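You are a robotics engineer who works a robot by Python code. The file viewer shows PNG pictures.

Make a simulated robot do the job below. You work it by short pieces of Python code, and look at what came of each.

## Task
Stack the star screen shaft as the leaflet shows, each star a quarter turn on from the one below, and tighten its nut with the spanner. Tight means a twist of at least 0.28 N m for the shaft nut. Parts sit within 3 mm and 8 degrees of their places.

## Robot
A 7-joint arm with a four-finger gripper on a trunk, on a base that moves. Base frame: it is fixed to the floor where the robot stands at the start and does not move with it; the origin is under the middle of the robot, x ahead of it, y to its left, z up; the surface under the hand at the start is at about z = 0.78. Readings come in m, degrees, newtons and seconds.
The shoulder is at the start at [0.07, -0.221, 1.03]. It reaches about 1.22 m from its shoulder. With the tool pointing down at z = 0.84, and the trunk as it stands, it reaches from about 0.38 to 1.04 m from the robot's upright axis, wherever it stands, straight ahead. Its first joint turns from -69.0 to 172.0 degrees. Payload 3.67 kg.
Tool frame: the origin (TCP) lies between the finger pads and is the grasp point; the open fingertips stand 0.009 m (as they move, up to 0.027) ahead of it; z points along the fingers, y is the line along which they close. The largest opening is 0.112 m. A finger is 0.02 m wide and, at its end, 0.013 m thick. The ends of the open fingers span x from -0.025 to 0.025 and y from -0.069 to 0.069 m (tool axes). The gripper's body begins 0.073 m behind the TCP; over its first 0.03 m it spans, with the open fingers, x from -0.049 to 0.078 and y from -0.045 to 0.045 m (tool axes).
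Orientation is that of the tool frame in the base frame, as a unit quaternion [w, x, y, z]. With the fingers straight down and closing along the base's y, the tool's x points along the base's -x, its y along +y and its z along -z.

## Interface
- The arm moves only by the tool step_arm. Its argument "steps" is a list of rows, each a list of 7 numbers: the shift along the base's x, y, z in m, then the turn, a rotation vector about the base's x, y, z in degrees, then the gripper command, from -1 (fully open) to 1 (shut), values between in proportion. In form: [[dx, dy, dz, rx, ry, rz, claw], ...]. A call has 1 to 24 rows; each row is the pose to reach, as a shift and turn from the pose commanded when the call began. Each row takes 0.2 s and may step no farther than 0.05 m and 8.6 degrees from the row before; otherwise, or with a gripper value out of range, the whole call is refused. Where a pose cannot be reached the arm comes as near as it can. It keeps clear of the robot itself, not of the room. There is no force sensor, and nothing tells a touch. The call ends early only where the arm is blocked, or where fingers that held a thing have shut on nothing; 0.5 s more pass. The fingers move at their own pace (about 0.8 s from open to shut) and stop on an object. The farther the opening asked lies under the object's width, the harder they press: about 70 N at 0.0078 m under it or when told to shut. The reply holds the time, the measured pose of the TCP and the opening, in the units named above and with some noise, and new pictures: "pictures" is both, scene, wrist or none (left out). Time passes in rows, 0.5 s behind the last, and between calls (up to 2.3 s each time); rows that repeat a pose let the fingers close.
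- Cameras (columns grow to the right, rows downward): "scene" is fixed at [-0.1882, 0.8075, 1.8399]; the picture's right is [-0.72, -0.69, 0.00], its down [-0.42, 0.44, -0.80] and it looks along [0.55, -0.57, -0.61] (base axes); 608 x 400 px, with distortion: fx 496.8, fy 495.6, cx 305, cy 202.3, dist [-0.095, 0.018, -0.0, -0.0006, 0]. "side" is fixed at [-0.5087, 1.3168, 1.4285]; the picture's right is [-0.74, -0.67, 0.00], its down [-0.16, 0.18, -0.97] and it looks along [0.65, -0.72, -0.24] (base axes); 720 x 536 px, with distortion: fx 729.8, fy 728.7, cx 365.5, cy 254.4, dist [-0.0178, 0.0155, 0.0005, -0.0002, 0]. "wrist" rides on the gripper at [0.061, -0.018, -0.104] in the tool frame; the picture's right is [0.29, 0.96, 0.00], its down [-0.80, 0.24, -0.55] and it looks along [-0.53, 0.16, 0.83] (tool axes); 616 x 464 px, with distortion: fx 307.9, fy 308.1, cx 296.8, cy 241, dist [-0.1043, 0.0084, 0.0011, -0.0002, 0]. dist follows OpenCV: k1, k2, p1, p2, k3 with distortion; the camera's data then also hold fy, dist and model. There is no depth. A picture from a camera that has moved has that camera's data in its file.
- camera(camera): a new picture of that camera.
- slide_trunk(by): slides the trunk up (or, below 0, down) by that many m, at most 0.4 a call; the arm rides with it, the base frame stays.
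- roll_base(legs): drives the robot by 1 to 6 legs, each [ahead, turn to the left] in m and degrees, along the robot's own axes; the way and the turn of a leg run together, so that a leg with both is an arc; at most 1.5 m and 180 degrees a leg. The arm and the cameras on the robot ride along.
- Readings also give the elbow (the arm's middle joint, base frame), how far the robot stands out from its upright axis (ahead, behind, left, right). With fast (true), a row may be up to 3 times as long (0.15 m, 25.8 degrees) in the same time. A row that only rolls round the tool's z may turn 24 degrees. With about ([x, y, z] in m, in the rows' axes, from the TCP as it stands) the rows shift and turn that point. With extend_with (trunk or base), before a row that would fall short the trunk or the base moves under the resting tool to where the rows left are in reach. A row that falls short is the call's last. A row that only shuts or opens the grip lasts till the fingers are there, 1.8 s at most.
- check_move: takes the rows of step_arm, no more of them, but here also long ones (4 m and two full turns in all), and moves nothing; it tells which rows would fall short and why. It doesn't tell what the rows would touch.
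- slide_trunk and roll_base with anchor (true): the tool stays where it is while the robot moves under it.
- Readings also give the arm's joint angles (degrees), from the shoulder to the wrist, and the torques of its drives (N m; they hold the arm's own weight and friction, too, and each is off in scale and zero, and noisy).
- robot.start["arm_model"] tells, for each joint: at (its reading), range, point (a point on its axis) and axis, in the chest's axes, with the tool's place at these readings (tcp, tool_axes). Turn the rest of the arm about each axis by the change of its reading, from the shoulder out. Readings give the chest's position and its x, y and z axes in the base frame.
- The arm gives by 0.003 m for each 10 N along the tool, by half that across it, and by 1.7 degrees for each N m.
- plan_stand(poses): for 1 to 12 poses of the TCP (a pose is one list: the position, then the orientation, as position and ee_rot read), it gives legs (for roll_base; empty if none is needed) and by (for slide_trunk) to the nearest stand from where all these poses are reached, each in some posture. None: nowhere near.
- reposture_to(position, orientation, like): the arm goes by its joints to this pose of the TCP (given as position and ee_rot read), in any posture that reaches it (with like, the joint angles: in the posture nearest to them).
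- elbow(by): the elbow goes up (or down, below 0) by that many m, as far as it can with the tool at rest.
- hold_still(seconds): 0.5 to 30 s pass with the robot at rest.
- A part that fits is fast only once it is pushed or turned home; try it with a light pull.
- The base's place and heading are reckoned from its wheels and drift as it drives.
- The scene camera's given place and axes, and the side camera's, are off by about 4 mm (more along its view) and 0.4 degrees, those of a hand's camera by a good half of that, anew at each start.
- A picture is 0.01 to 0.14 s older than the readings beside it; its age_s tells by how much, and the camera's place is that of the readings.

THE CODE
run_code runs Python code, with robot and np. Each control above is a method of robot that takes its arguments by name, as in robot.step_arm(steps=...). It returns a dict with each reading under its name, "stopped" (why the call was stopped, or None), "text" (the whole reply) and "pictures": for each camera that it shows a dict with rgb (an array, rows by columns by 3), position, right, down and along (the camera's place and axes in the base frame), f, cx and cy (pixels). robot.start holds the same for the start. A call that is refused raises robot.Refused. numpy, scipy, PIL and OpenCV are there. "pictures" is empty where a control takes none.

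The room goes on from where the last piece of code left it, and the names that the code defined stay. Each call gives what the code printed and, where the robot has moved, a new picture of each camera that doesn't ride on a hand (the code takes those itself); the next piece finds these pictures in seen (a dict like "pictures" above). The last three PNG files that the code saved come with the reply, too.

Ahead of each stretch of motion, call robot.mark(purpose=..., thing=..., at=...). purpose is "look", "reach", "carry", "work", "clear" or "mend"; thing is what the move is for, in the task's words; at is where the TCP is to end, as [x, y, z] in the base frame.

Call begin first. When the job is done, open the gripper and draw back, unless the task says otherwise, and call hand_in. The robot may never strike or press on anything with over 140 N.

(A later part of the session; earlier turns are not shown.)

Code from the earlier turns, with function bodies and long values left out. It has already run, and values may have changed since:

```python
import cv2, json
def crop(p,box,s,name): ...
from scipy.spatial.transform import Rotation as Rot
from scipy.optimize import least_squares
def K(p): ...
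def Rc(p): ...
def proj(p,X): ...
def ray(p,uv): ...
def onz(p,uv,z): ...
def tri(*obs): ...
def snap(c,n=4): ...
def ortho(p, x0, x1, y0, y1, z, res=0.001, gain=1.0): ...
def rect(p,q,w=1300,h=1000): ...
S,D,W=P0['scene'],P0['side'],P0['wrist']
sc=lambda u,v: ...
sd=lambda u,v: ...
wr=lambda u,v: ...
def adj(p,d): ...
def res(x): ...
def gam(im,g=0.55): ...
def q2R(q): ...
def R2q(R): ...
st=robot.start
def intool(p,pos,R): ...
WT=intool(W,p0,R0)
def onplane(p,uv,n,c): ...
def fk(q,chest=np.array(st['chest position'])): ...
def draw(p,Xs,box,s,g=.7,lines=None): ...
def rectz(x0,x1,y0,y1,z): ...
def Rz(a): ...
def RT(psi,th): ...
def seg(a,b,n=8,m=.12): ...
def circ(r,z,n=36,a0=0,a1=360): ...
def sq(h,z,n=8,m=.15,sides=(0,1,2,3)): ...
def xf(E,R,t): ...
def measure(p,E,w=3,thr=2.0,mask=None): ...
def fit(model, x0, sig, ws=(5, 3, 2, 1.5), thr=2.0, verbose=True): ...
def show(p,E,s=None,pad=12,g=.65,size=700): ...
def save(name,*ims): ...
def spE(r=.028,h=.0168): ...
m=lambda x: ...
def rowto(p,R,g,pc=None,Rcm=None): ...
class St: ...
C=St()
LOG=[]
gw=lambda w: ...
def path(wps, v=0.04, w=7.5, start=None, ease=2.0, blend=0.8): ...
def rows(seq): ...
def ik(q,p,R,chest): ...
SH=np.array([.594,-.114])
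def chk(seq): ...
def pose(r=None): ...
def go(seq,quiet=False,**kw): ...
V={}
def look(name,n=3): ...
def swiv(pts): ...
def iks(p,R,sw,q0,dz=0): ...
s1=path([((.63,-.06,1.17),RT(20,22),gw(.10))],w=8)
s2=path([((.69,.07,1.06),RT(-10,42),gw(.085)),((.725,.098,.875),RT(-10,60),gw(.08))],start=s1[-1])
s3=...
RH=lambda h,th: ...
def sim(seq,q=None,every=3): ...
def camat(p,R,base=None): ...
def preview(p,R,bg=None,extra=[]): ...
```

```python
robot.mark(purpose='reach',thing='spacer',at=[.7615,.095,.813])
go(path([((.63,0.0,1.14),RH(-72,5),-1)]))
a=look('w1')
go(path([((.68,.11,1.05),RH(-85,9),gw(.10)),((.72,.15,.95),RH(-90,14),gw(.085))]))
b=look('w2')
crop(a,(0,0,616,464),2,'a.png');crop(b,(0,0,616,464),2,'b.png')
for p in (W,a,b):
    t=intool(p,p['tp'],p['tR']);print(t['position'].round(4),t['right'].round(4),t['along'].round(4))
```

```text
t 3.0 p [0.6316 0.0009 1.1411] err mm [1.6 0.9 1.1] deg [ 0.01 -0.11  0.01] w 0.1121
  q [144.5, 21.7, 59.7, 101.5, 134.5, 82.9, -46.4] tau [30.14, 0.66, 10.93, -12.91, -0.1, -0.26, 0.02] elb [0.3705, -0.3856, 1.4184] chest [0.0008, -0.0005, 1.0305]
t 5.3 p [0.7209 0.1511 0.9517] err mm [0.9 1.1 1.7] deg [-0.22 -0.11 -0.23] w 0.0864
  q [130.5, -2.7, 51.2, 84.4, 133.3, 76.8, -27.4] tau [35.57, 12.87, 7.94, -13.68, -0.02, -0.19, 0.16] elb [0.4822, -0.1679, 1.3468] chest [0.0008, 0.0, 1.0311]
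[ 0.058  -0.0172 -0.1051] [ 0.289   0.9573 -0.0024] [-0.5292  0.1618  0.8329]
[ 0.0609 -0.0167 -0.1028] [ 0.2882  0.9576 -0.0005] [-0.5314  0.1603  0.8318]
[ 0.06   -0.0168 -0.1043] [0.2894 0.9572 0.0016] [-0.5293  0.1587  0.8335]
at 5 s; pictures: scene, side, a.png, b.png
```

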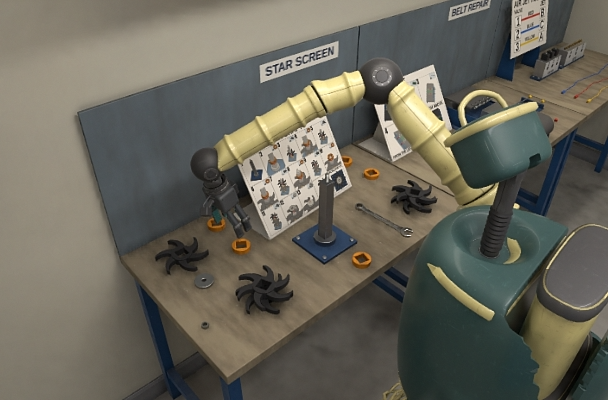

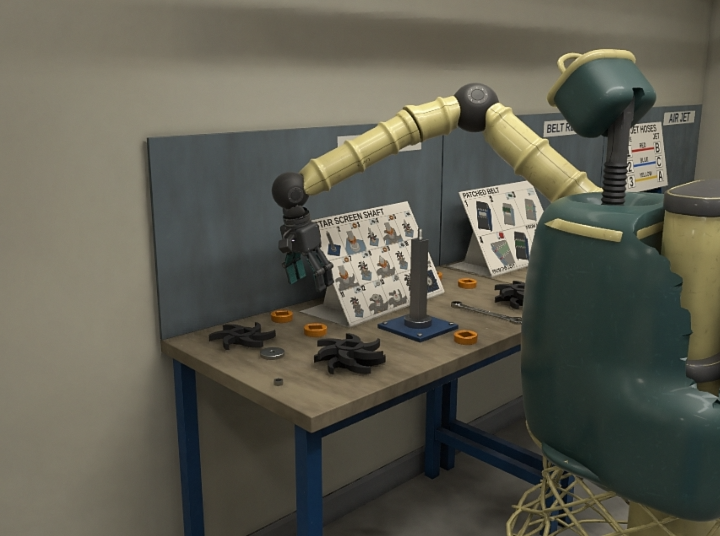

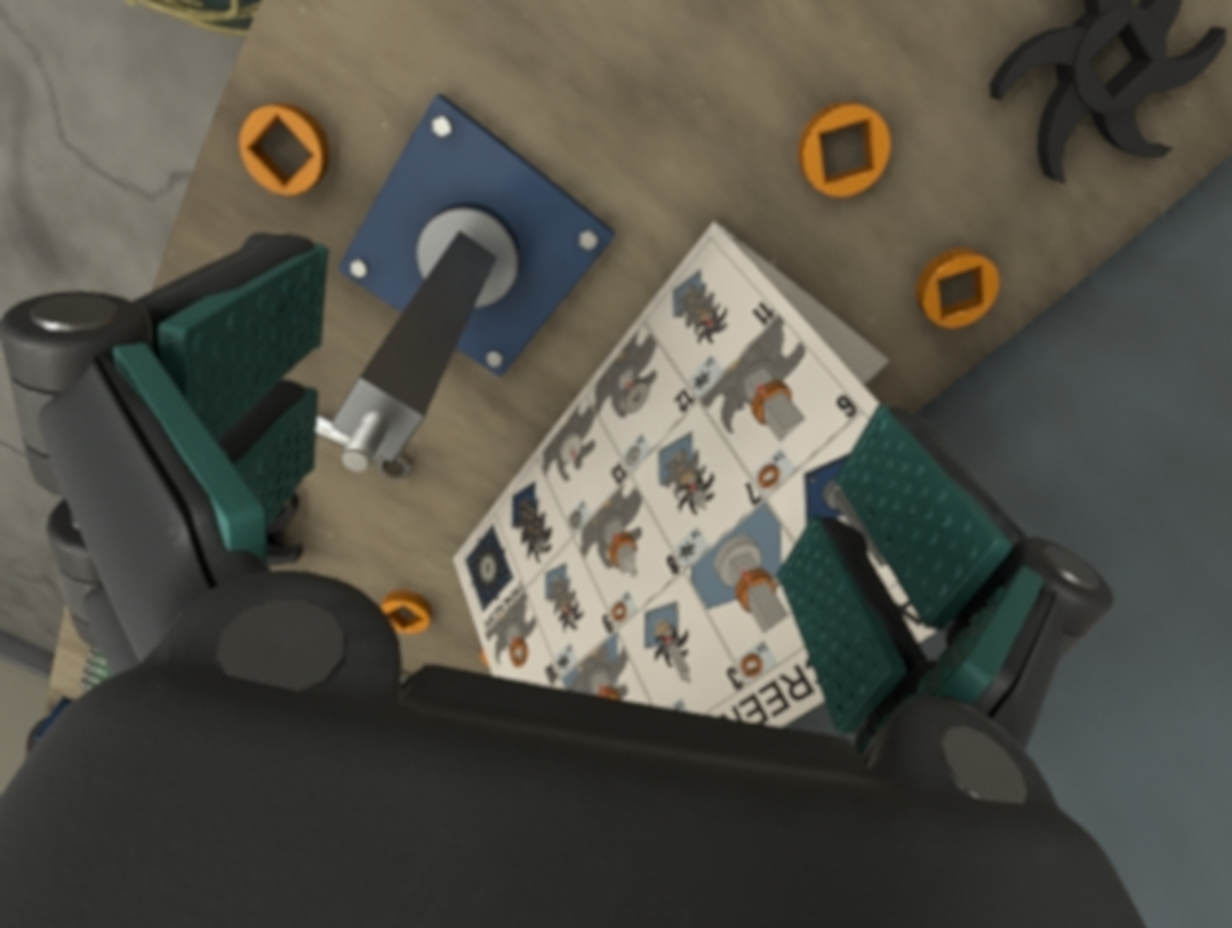

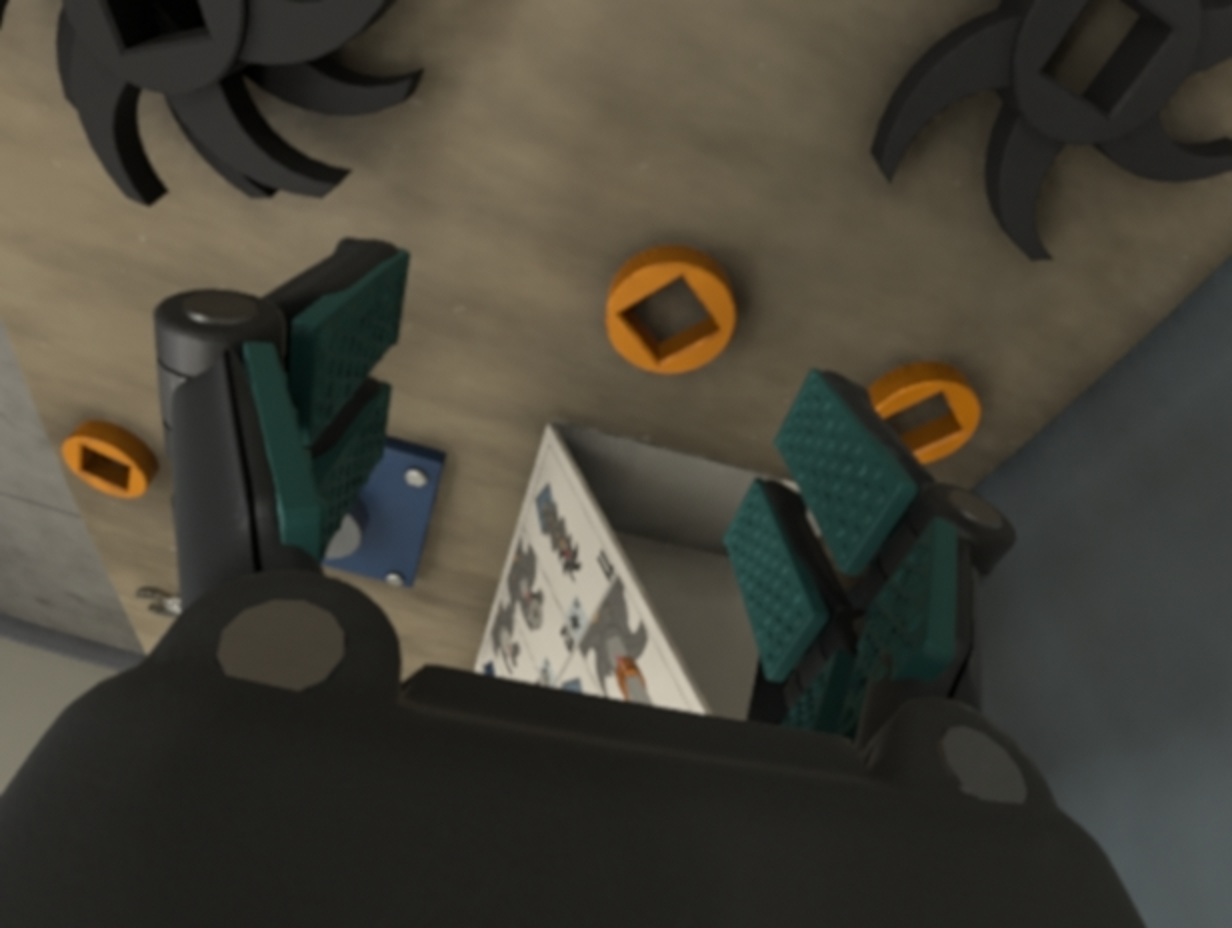

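```python
for p,r in ((W,st),(a,LOG[0][0]),(b,LOG[1][0])):
    t=intool(p,p['cp'],p['cR']);print('cmd',t['position'].round(4),t['right'].round(4),t['along'].round(4))
    f=fk(np.array(r['joint angles']),np.array([.001,-.0003,1.031]));t=intool(p,f[0],f[1]);print('fk ',t['position'].round(4),t['right'].round(4),t['along'].round(4))
def he(p,h):
    # h: shift and turn in the camera's own axes
    M=Rc(p); q=dict(p); q['position']=p['position']+M.T@h[:3]; q['right'],q['down'],q['along']=Rot.from_rotvec(h[3:6]).as_matrix().T@M; return q
def polymask(polys):
    m=np.zeros((464,616),np.uint8)
    for q in polys: cv2.fillPoly(m,[(np.array(q)/2).astype(np.int32)],1)
    return cv2.dilate(m,np.ones((7,7)))>0
body=[(0,800),(150,650),(220,575),(350,585),(400,665),(870,735),(930,700),(1030,730),(1150,928),(0,928)]
mo=polymask([body,[(0,290),(260,232),(328,245),(318,470),(270,580),(100,680),(0,500)],[(880,405),(1110,570),(1000,720),(840,735),(775,575),(815,515),(835,480)]])
W['mask']=mo; a['mask']=mo
b['mask']=polymask([body,[(155,300),(345,238),(410,250),(388,470),(325,580),(170,610)],[(810,368),(1015,520),(970,720),(755,720),(722,540),(775,440)]])
def cylsil(p,c,r,z0,z1,n=6):
    d=p['position'][:2]-c[:2];L=np.linalg.norm(d);a0=np.arctan2(d[1],d[0]);b_=np.arccos(min(r/L,1))
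    return np.vstack([seg([c[0]+r*np.cos(t),c[1]+r*np.sin(t),z0],[c[0]+r*np.cos(t),c[1]+r*np.sin(t),z1],n) for t in (a0+b_,a0-b_)])
def vedges(h,z0,z1,ids,n=10):
    c=[(h,-h),(h,h),(-h,h),(-h,-h)]
    return np.vstack([seg(c[i]+(z0,),c[i]+(z1,),n) for i in ids])
def red(p):
    q=dict(p); q['f32']=np.repeat(p['f32'][...,:1],3,2); return q
Wr,ar,br=red(W),red(a),red(b)
names='hx hy hz rx ry rz sx sy syaw zp hp zc rc zt hs zs rs  zsp rsp hsp Ax Ay Aa Bx By Ba Cx Cy Ca Dx Dy Da'.split()
x0=[0]*6+[.594,-.114,-4.1,.79,.075,.81,.035,1.01,.016,1.04,.006,.80,.029,.017,.904,.077,57,.7615,.091,52,.447,-.118,-17,.722,-.523,-21]
sg=[.002]*3+[.004]*3+[.01,.01,3,.01,.002,.01,.002,.01,.002,.01,.001,.01,.002,.002]+[.01,.01,10]*4
def model(x):
    h=x[:6];out=[]
    T=lambda E:xf(E,Rz(x[8]),[x[6],x[7],0])
    sp=lambda ids:np.vstack([xf(spE(x[18],x[19]),Rz(x[22+3*i]),[x[20+3*i],x[21+3*i],x[17]]) for i in ids])
    out.append((he(W,h),T(np.vstack([sq(x[10],x[9],12),circ(x[12],x[11],16,20,230),sq(x[14],x[13]),circ(x[16],x[15],12)]))))
    out.append((he(a,h),T(np.vstack([sq(x[10],x[9],12,sides=(0,1,2)),circ(x[12],x[11],16,-10,190),sq(x[14],x[13],sides=(0,1,2)),vedges(x[14],.82,1.0,(0,2),16),circ(x[16],x[15],12)]))))
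    out+=[(he(Wr,h),sp([0,1,3])),(he(ar,h),sp([0,1,2,3])),(he(br,h),sp([0,1,2]))]
    return out
X=fit(model,x0,sg,ws=(6,4,3,2,1.5))
print(dict(zip(names,X.round(4).tolist())))
m=model(X)
save('a.png',show(*m[0]),show(*m[1]));save('b.png',show(m[4][0],m[4][1][68:136]),show(m[3][0],m[3][1][68:136]))
```

```text
cmd [ 0.058  -0.0169 -0.1051] [ 0.2871  0.9579 -0.0005] [-0.5295  0.1591  0.8332]
fk  [ 0.0588 -0.0179 -0.1028] [ 0.2886  0.9575 -0.0006] [-0.5283  0.1597  0.8338]
cmd [ 0.0612 -0.0151 -0.1038] [ 0.2881  0.9576 -0.0021] [-0.5318  0.1618  0.8313]
fk  [ 0.0596 -0.0176 -0.1023] [ 0.2884  0.9576 -0.0012] [-0.5292  0.1604  0.8332]
cmd [ 0.0611 -0.0157 -0.1059] [0.2852 0.9585 0.0019] [-0.5332  0.1571  0.8313]
fk  [ 0.061  -0.0182 -0.104 ] [ 0.2895  0.9572 -0.0016] [-0.5286  0.1613  0.8335]
fit [  0.002   -0.0009   0.0003  -0.0043  -0.0016   0.0019   0.595   -0.1114  -4.0362   0.7968   0.0741   0.8103   0.0352   1.0178   0.0154   1.0471   0.0049   0.7967
   0.029    0.0162   0.9083   0.0795  57.0634   0.7643   0.0936  52.9732   0.4514  -0.1207 -18.9831   0.7226  -0.5235 -21.42  ] sd [0.0002 0.0007 0.0009 0.0003 0.0006 0.0005 0.0001 0.0001 0.1188 0.0013 0.0001 0.0013 0.0001 0.0012 0.0001 0.0012 0.0001 0.001  0.     0.     0.0002 0.0003 0.5132 0.0001
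 0.0002 0.4182 0.0002 0.0002 0.5625 0.0004 0.0002 0.9049] n 850 med 0.13
{'hx': 0.002, 'hy': -0.0009, 'hz': 0.0003, 'rx': -0.0043, 'ry': -0.0016, 'rz': 0.0019, 'sx': 0.595, 'sy': -0.1114, 'syaw': -4.0362, 'zp': 0.7968, 'hp': 0.0741, 'zc': 0.8103, 'rc': 0.0352, 'zt': 1.0178, 'hs': 0.0154, 'zs': 1.0471, 'rs': 0.0049, 'zsp': 0.7967, 'rsp': 0.029, 'hsp': 0.0162, 'Ax': 0.9083, 'Ay': 0.0795, 'Aa': 57.0634, 'Bx': 0.7643, 'By': 0.0936, 'Ba': 52.9732, 'Cx': 0.4514, 'Cy': -0.1207, 'Ca': -18.9831, 'Dx': 0.7226, 'Dy': -0.5235, 'Da': -21.42}
at 5 s; pictures: a.png, b.png
```

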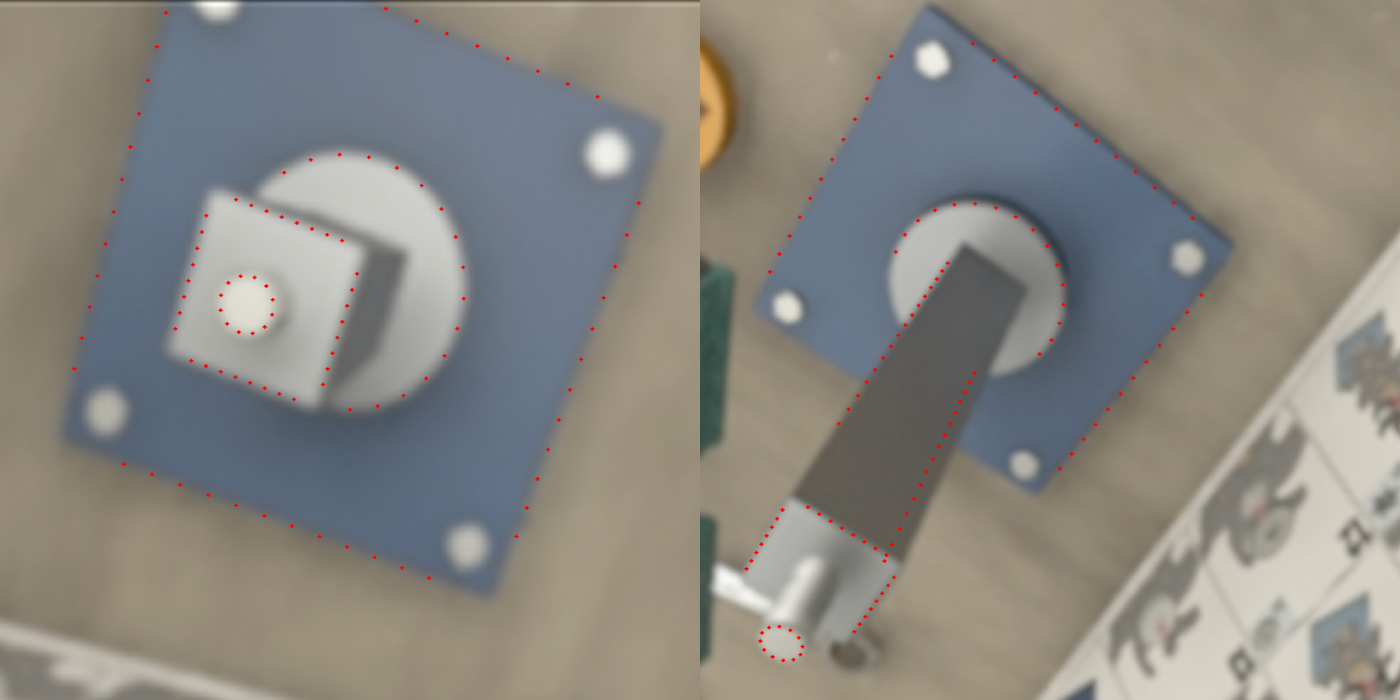

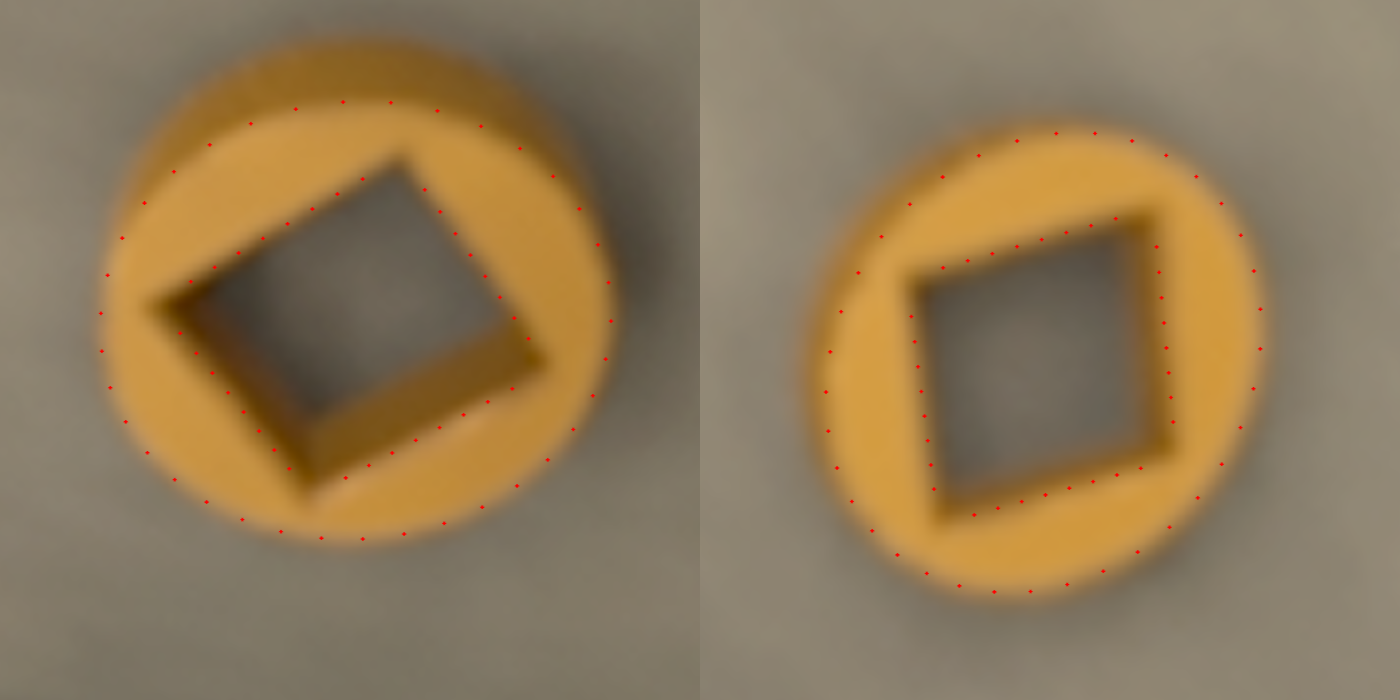

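```python
def lin(p,ch=None,g=2.2):
    q=dict(p); f=(p['f32']/255)**g*255*1.5
    q['f32']=(f if ch is None else np.repeat((f@np.array(ch,np.float32))[...,None],3,2)).astype(np.float32); return q
for g in (1.0,2.2):
    Ls=[lin(p,g=g) for p in (W,a,b)];Rs=[lin(p,[1,0,0],g) for p in (W,a,b)]
    def model(x):
        cam=lambda p,i:he(p,x[:6]+x[32+6*i:38+6*i]);out=[]
        T=lambda E:xf(E,Rz(x[8]),[x[6],x[7],0])
        sp=lambda ids:np.vstack([xf(spE(x[18],x[19]),Rz(x[22+3*i]),[x[20+3*i],x[21+3*i],x[17]]) for i in ids])
        out.append((cam(Ls[0],0),T(np.vstack([sq(x[10],x[9],12),circ(x[12],x[11],16,20,230),sq(x[14],x[13]),circ(x[16],x[15],12)]))))
        out.append((cam(Ls[1],1),T(np.vstack([sq(x[10],x[9],12,sides=(0,1,2)),circ(x[12],x[11],16,-10,190),sq(x[14],x[13],sides=(0,1,2)),sq(x[14],x[11],sides=(1,)),vedges(x[14],.82,1.0,(1,2),16),circ(x[16],x[15],12)]))))
        out+=[(cam(Rs[0],0),sp([0,1,3])),(cam(Rs[1],1),sp([0,1,2,3])),(cam(Rs[2],2),sp([0,1,2]))]
        return out
    X2=fit(model,list(X)+[0]*18,sg+([.001]*3+[.002]*3)*3,ws=(4,2,1.5))
    print(dict(zip(names,X2.round(5).tolist())))
m=model(X2)
save('a.png',show(*m[0]),show(*m[1]));save('b.png',show(m[4][0],m[4][1][68:136]),show(m[3][0],m[3][1][68:136]))
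for hp,hq in [(-90,-56.5),(-75,-41.5),(-60,-26.5),(-10,-66.5)]:
    wp=[((.74,.15,.92),RH(-90,25)@Rz((90-hp)/2),0),((.75,.12,.87),RT(hp,50),0),((.76,.1,.815),RT(hp,58),0),((.75,.1,.92),RT(hp,58),0),((.65,0,1.09),RT(hq,58),0),((.59,-.105,1.1),RT(hq,58),0),((.59,-.105,.85),RT(hq,58),0)]
    print(hp);sim(path(wp),every=6); chk([(np.array(a_),b_,c_) for a_,b_,c_ in wp])
```

```text
fit [  0.0021  -0.0011   0.0002  -0.0042  -0.0016   0.0015   0.595   -0.1114  -4.0253   0.7965   0.0741   0.8113   0.0352   1.0176   0.0154   1.047    0.0049   0.7964
   0.029    0.0162   0.9083   0.0799  57.0382   0.7642   0.0939  52.9779   0.4511  -0.1206 -18.9543   0.723   -0.5236 -21.5323  -0.      -0.0001   0.      -0.0005
   0.0004  -0.0004   0.       0.      -0.0001  -0.0001  -0.      -0.0002   0.       0.       0.       0.0006  -0.0004   0.0005] sd [0.001  0.0014 0.0016 0.0013 0.0023 0.0027 0.0011 0.0011 0.2245 0.0024 0.0003 0.0024 0.0002 0.002  0.0001 0.002  0.0001 0.0023 0.0001 0.0001 0.0012 0.0012 0.5466 0.001
 0.001  0.4597 0.0014 0.0014 0.5907 0.002  0.0021 0.9288 0.0009 0.0009 0.0009 0.0013 0.0012 0.0012 0.0007 0.0007 0.0006 0.0014 0.0012 0.0012 0.0008 0.0009 0.0007 0.0017
 0.0013 0.0012] n 875 med 0.13
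{'hx': 0.00212, 'hy': -0.00111, 'hz': 0.0002, 'rx': -0.00416, 'ry': -0.00157, 'rz': 0.00151, 'sx': 0.59498, 'sy': -0.11136, 'syaw': -4.02532, 'zp': 0.79645, 'hp': 0.07413, 'zc': 0.81128, 'rc': 0.03524, 'zt': 1.0176, 'hs': 0.01538, 'zs': 1.04695, 'rs': 0.00486, 'zsp': 0.79637, 'rsp': 0.02901, 'hsp': 0.01624, 'Ax': 0.90826, 'Ay': 0.07985, 'Aa': 57.03818, 'Bx': 0.76424, 'By': 0.09393, 'Ba': 52.97788, 'Cx': 0.45109, 'Cy': -0.12064, 'Ca': -18.95432, 'Dx': 0.72304, 'Dy': -0.52358, 'Da': -21.53227}
fit [  0.0021  -0.0009   0.0006  -0.0041  -0.0018   0.0012   0.5951  -0.1115  -3.9499   0.7981   0.0741   0.8112   0.0346   1.0178   0.0153   1.0469   0.0047   0.7966
   0.0285   0.017    0.9079   0.0794  56.9082   0.7641   0.0934  52.8459   0.4513  -0.121  -19.2169   0.7229  -0.5241 -21.4671   0.       0.0002  -0.0001   0.0004
   0.      -0.0003   0.      -0.0003  -0.      -0.0008   0.0001  -0.0001  -0.       0.0001   0.0002   0.0005  -0.0002   0.0003] sd [0.001  0.0014 0.0016 0.0013 0.0023 0.0027 0.0011 0.0011 0.2275 0.0024 0.0003 0.0024 0.0002 0.002  0.0001 0.002  0.0001 0.0023 0.0001 0.0001 0.0012 0.0012 0.5363 0.001
 0.001  0.4339 0.0014 0.0014 0.5571 0.002  0.0021 0.8695 0.0009 0.0009 0.0009 0.0013 0.0012 0.0012 0.0007 0.0007 0.0006 0.0014 0.0012 0.0012 0.0008 0.0009 0.0007 0.0017
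 0.0013 0.0012] n 873 med 0.14
{'hx': 0.00209, 'hy': -0.00088, 'hz': 0.0006, 'rx': -0.0041, 'ry': -0.0018, 'rz': 0.00123, 'sx': 0.59514, 'sy': -0.1115, 'syaw': -3.94988, 'zp': 0.79812, 'hp': 0.07409, 'zc': 0.81124, 'rc': 0.03459, 'zt': 1.01784, 'hs': 0.01529, 'zs': 1.0469, 'rs': 0.00471, 'zsp': 0.79658, 'rsp': 0.02853, 'hsp': 0.01695, 'Ax': 0.90788, 'Ay': 0.07938, 'Aa': 56.90816, 'Bx': 0.7641, 'By': 0.09341, 'Ba': 52.8459, 'Cx': 0.4513, 'Cy': -0.12101, 'Ca': -19.21694, 'Dx': 0.72291, 'Dy': -0.5241, 'Da': -21.46706}
-90
5 [0.729 0.15  0.937] [135. -10.  43.  84. 139.  73.   7.] elb [ 0.45 -0.11  1.37] sw 24 d_shaft 0.250
11 [0.739 0.15  0.922] [137. -19.  33.  80. 149.  73.  45.] elb [ 0.43 -0.04  1.37] sw 10 d_shaft 0.276
17 [0.744 0.138 0.899] [140. -31.  21.  79. 156.  70.  82.] elb [0.38 0.06 1.34] sw -9 d_shaft 0.298
23 [0.749 0.123 0.875] [136. -44.   6.  74. 164.  77. 119.] elb [0.36 0.14 1.27] sw -25 d_shaft 0.331
29 [0.738 0.088 0.939] [142. -48.   3.  78. 162.  80. 121.] elb [0.32 0.16 1.28] sw -33 d_shaft 0.339
35 [ 0.628 -0.038  1.094] [181. -38.  20. 116. 149.  46. 104.] elb [0.1  0.11 1.44] sw -37 d_shaft 0.294
41 [ 0.59  -0.105  0.938] [175. -50.  18. 129. 148.  26. 117.] elb [0.13 0.18 1.35] sw -44 d_shaft 0.198
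44 [ 0.59  -0.105  0.85 ] [167. -59.  15. 129. 150.  20. 124.] elb [0.16 0.23 1.28] sw -48 d_shaft 0.198
7 every row is in reach
-75
5 [0.729 0.15  0.936] [134. -10.  43.  83. 139.  73.   7.] elb [ 0.45 -0.11  1.37] sw 24 d_shaft 0.250
11 [0.74  0.149 0.92 ] [136. -19.  33.  79. 148.  74.  43.] elb [ 0.43 -0.04  1.36] sw 10 d_shaft 0.276
17 [0.745 0.135 0.895] [142. -32.  21.  83. 153.  64.  83.] elb [0.36 0.07 1.35] sw -10 d_shaft 0.298
23 [0.751 0.118 0.863] [139. -47.   6.  80. 160.  66. 119.] elb [0.33 0.16 1.27] sw -29 d_shaft 0.334
29 [0.717 0.067 0.975] [159. -48.  13.  95. 155.  57. 112.] elb [0.23 0.17 1.34] sw -37 d_shaft 0.351
35 [ 0.607 -0.076  1.097] [187. -35.  20. 127. 140.  28. 101.] elb [0.05 0.08 1.45] sw -38 d_shaft 0.268
41 [ 0.59  -0.105  0.897] [179. -61.  19. 135. 144.   3. 119.] elb [0.11 0.24 1.28] sw -55 d_shaft 0.197
43 [ 0.59  -0.105  0.85 ] [176. -67.  18. 135. 147.   0. 122.] elb [0.12 0.26 1.22] sw -59 d_shaft 0.197
7 every row is in reach
-60
5 [0.73  0.15  0.935] [134. -10.  42.  83. 139.  74.   7.] elb [ 0.45 -0.11  1.37] sw 23 d_shaft 0.250
11 [0.741 0.147 0.915] [137. -19.  32.  81. 147.  71.  45.] elb [ 0.42 -0.03  1.37] sw 9 d_shaft 0.276
17 [0.746 0.131 0.889] [146. -34.  21.  88. 150.  55.  86.] elb [0.34 0.08 1.36] sw -14 d_shaft 0.300
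23 [0.758 0.101 0.834] [142. -54.   4.  88. 153.  52. 119.] elb [0.29 0.2  1.25] sw -36 d_shaft 0.336
29 [0.684 0.034 1.031] [177. -43.  21. 114. 143.  30. 105.] elb [0.13 0.14 1.4 ] sw -39 d_shaft 0.290
35 [ 0.59  -0.105  1.058] [191. -42.  15. 138. 133.   1. 101.] elb [0.03 0.13 1.41] sw -46 d_shaft 0.235
41 [ 0.59  -0.105  0.85 ] [182. -75.  20. 140. 153. -22. 111.] elb [0.1  0.29 1.15] sw -69 d_shaft 0.196
7 every row is in reach
-10
5 [0.735 0.15  0.927] [133. -12.  42.  81. 139.  76.   6.] elb [ 0.46 -0.09  1.36] sw 23 d_shaft 0.250
11 [0.744 0.138 0.899] [143. -16.  33.  95. 136.  46.  45.] elb [ 0.4  -0.06  1.41] sw 8 d_shaft 0.271
17 [0.751 0.119 0.865] [160. -53.  11. 110. 142.  -2.  96.] elb [0.21 0.2  1.31] sw -42 d_shaft 0.262
23 [0.727 0.077 0.959] [172. -54.  16. 113. 146.   9. 101.] elb [0.15 0.2  1.32] sw -47 d_shaft 0.248
29 [ 0.646 -0.008  1.088] [177. -44.  16. 107. 159.  55. 102.] elb [0.13 0.15 1.4 ] sw -43 d_shaft 0.281
35 [ 0.59  -0.105  0.977] [176. -49.  15. 124. 158.  38. 110.] elb [0.13 0.18 1.36] sw -45 d_shaft 0.204
39 [ 0.59  -0.105  0.85 ] [163. -58.  12. 124. 161.  30. 118.] elb [0.18 0.23 1.28] sw -48 d_shaft 0.198
7 every row is in reach
at 5 s; pictures: scene, side, a.png, b.png
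```

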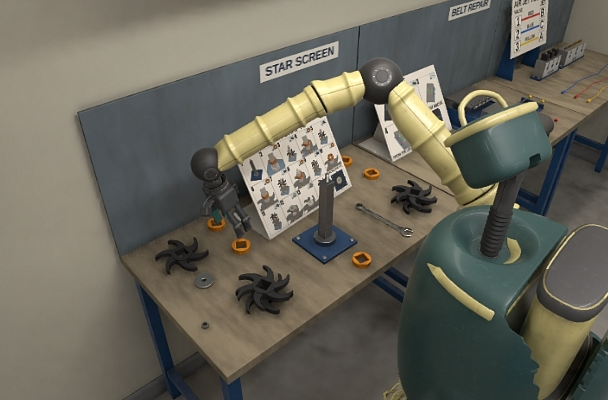

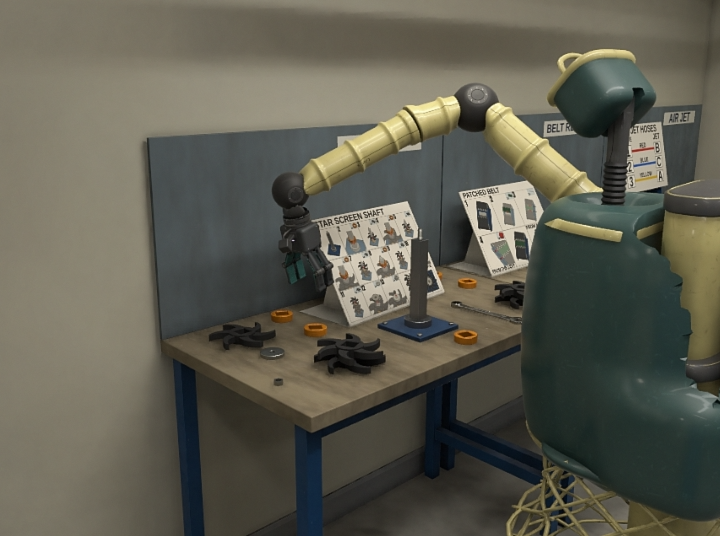

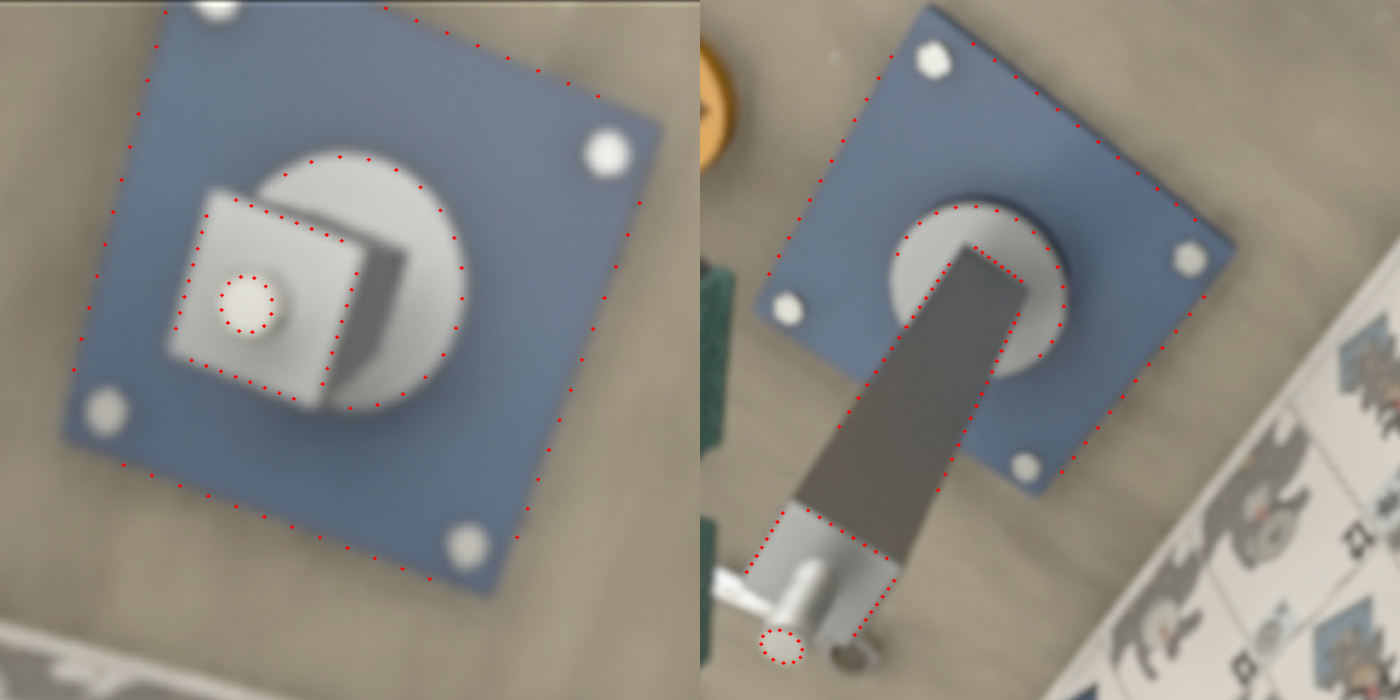

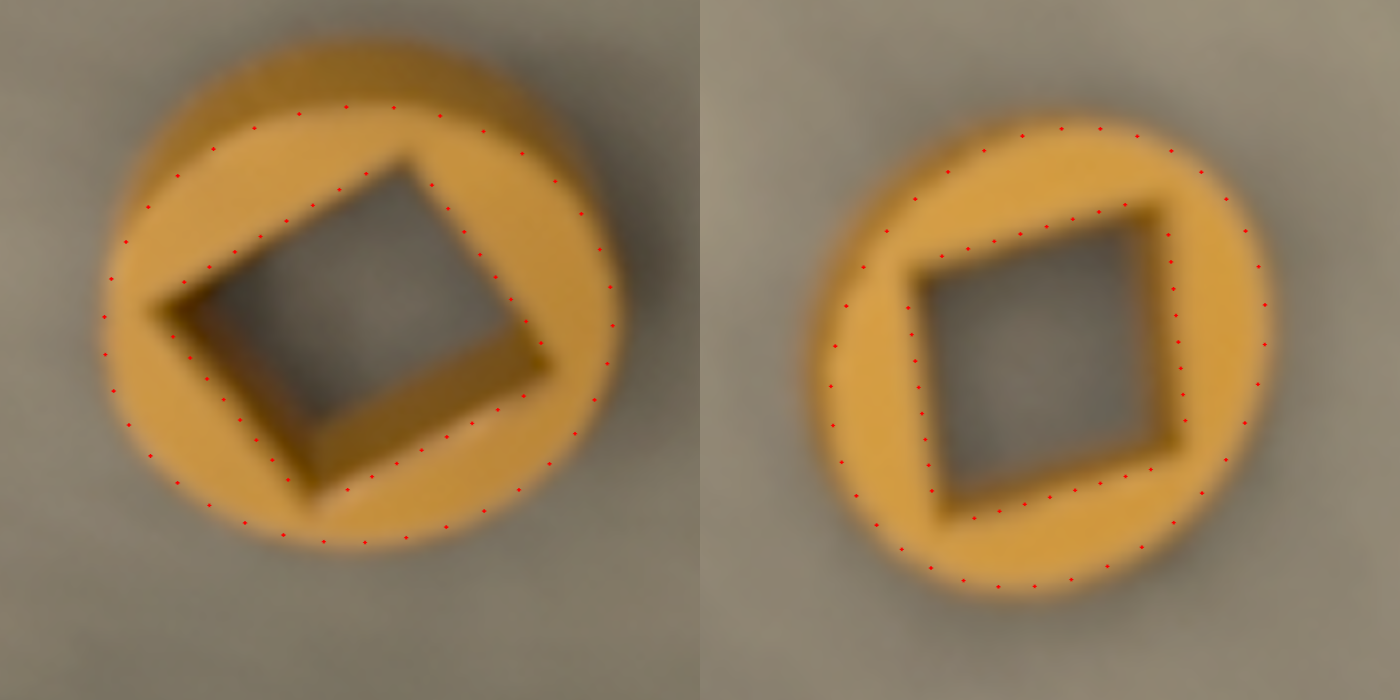

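```python
HE=X2[:6].copy()
def nominal():
    ts=[intool(p,p['tp'],p['tR']) for p in V.values()]; q=dict(ts[0])
    for k in ['position','right','down','along']: q[k]=np.mean([t[k] for t in ts],0)
    q.pop('mask',None); return q
NT=nominal(); WT=he(NT,HE); print(NT['position'],WT['position'])
def tcam(p,base=None):
    q=dict(p)
    for k in ['position','right','down','along']: q[k]=(base or WT)[k]
    return q
def pads(w,zt,x1=.025,x0=.005,L=.046):
    return [np.array([[sx*x0,sy*w/2,zt-L],[sx*x0,sy*w/2,zt],[sx*x1,sy*w/2,zt],[sx*x1,sy*w/2,zt-L],[sx*x0,sy*w/2,zt-L]]) for sy in(-1,1) for sx in (1,-1)]
save('a.png',draw(tcam(W),pads(.112,.009),(50,100,190,280),5),draw(tcam(W),pads(.112,.009),(380,190,520,370),5))
save('b.png',draw(tcam(b),pads(.0864,.019),(100,100,240,280),5),draw(tcam(b),pads(.0864,.019),(350,170,490,350),5))
```

```text
[ 0.05959877 -0.01690517 -0.10402622] [ 0.06058708 -0.01501533 -0.10303773]
at 5 s; pictures: a.png, b.png
```

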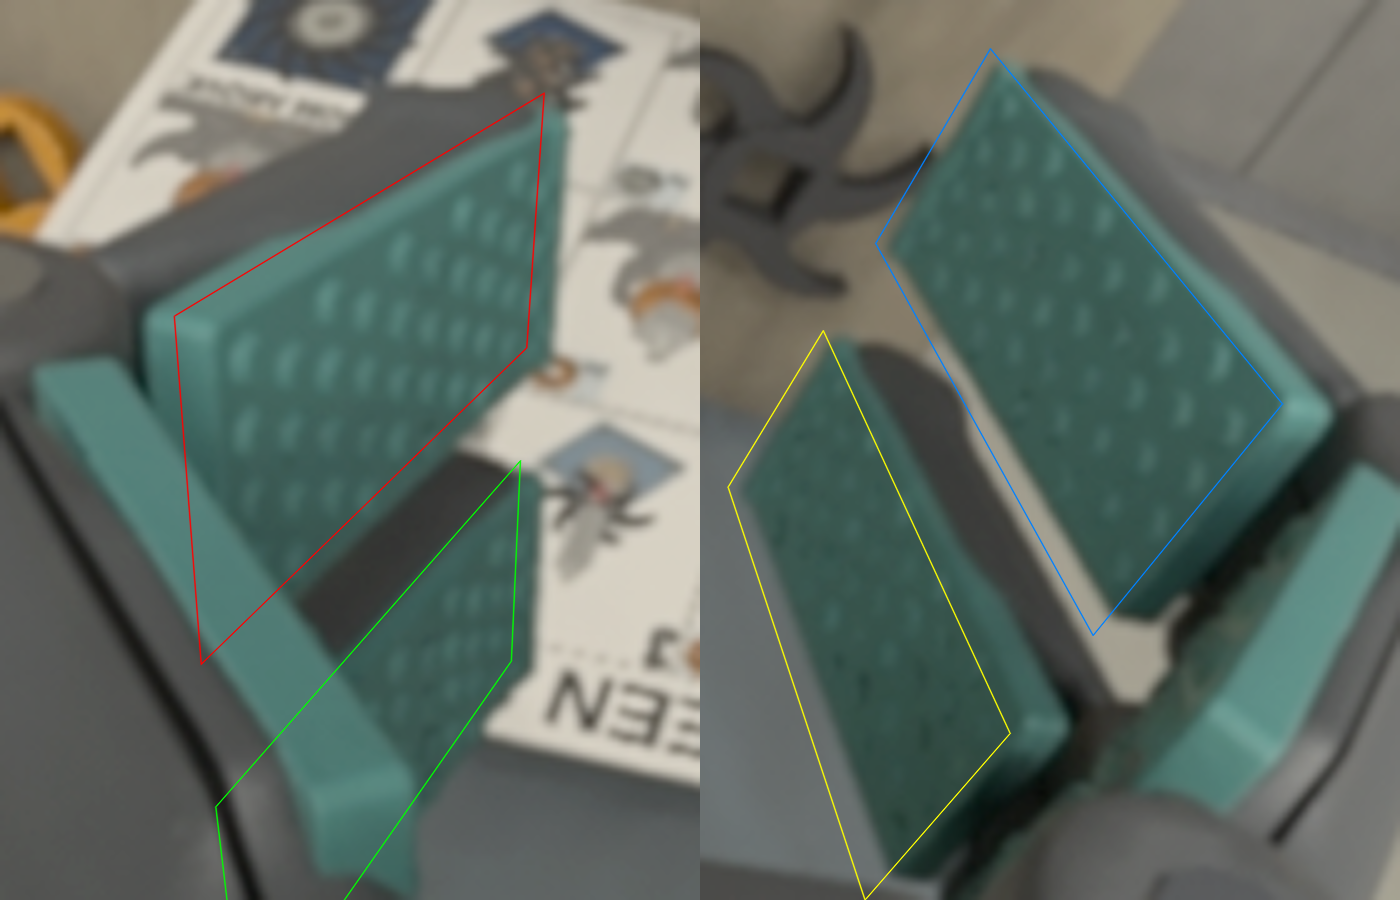

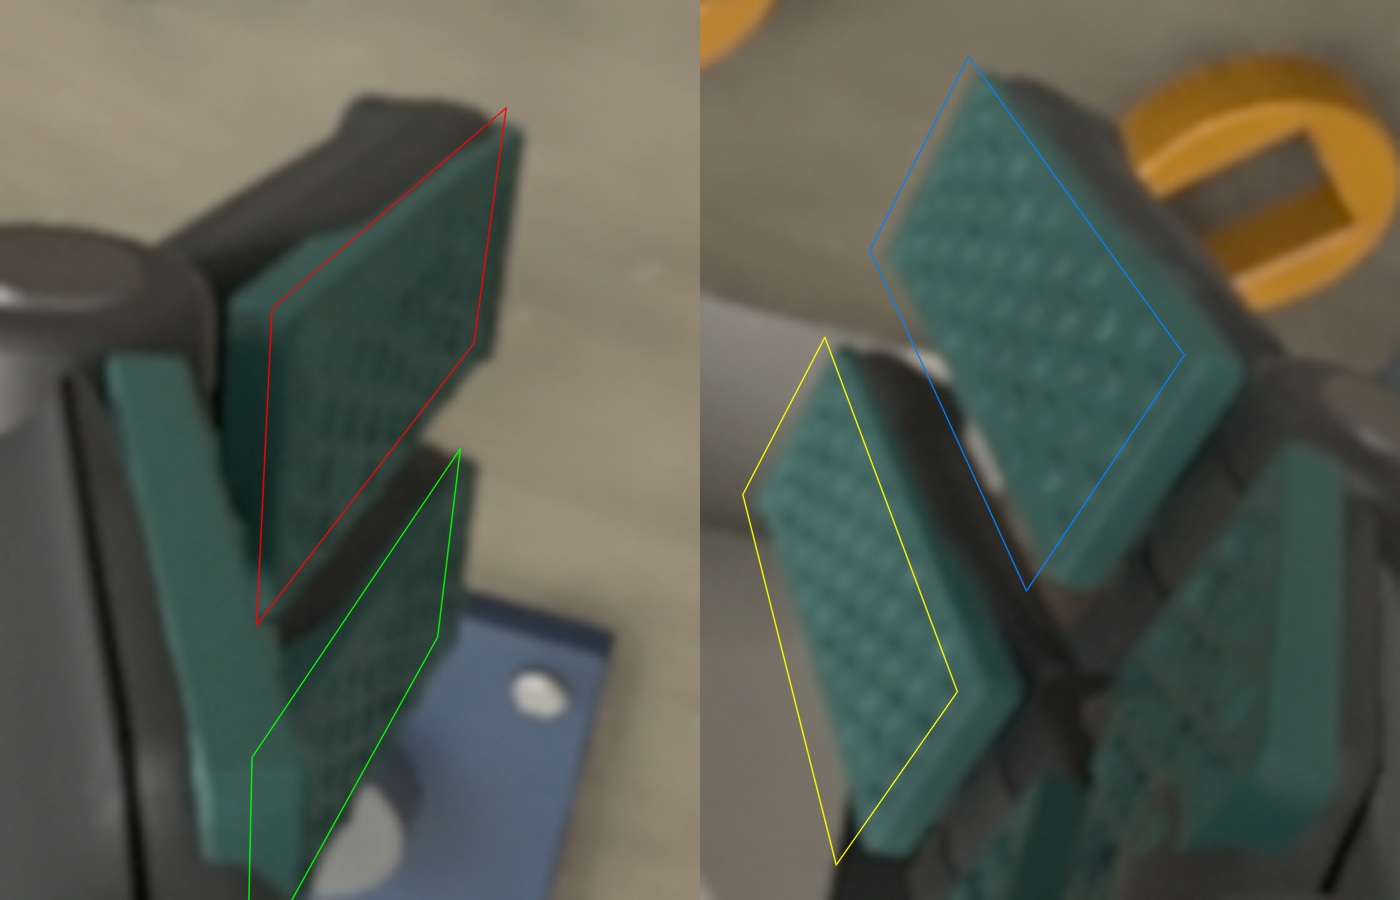

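```python
def tipz(w):
    L=.056; return .027-(L-np.sqrt(L*L-(w/2-.015)**2))
def hd(h): return np.array([np.cos(np.radians(h)),np.sin(np.radians(h)),0])
def spgrasp(xy,zbot,h,th=58,s=.004,up=.0025):
    R=RT(h,th); corner=np.array([xy[0],xy[1],zbot+up])+s*hd(h)
    return corner-R@[-.025,0,tipz(.056)],R
Z=np.array([0,0,1.])
pg,Rg=spgrasp([.763,.0925],.778,-85); print(pg)
pre=pg+.032*Z-.012*hd(-85)
seq=path([((.742,.14,.905),RH(-88,35)@Rz(87),gw(.082)),(pre,Rg,gw(.078))],w=8.2)
chk(seq)
robot.mark(purpose='reach',thing='spacer',at=pg.tolist())
go(seq); c=look('w3'); crop(c,(0,0,616,464),2,'a.png')
```

```text
[0.7626207  0.09683539 0.81519834]
24 every row is in reach
t 10.6 p [0.761  0.1103 0.8477] err mm [-0.6  1.5  0.5] deg [ 0.08  0.06 -0.21] w 0.0778
  q [117.8, -19.2, 39.1, 71.6, 114.6, 102.3, 150.0] tau [39.85, 13.26, 4.31, -12.3, -0.72, 0.95, 0.16] elb [0.5084, -0.0265, 1.2302] chest [0.0003, 0.0001, 1.0309]
at 11 s; pictures: scene, side, a.png
```

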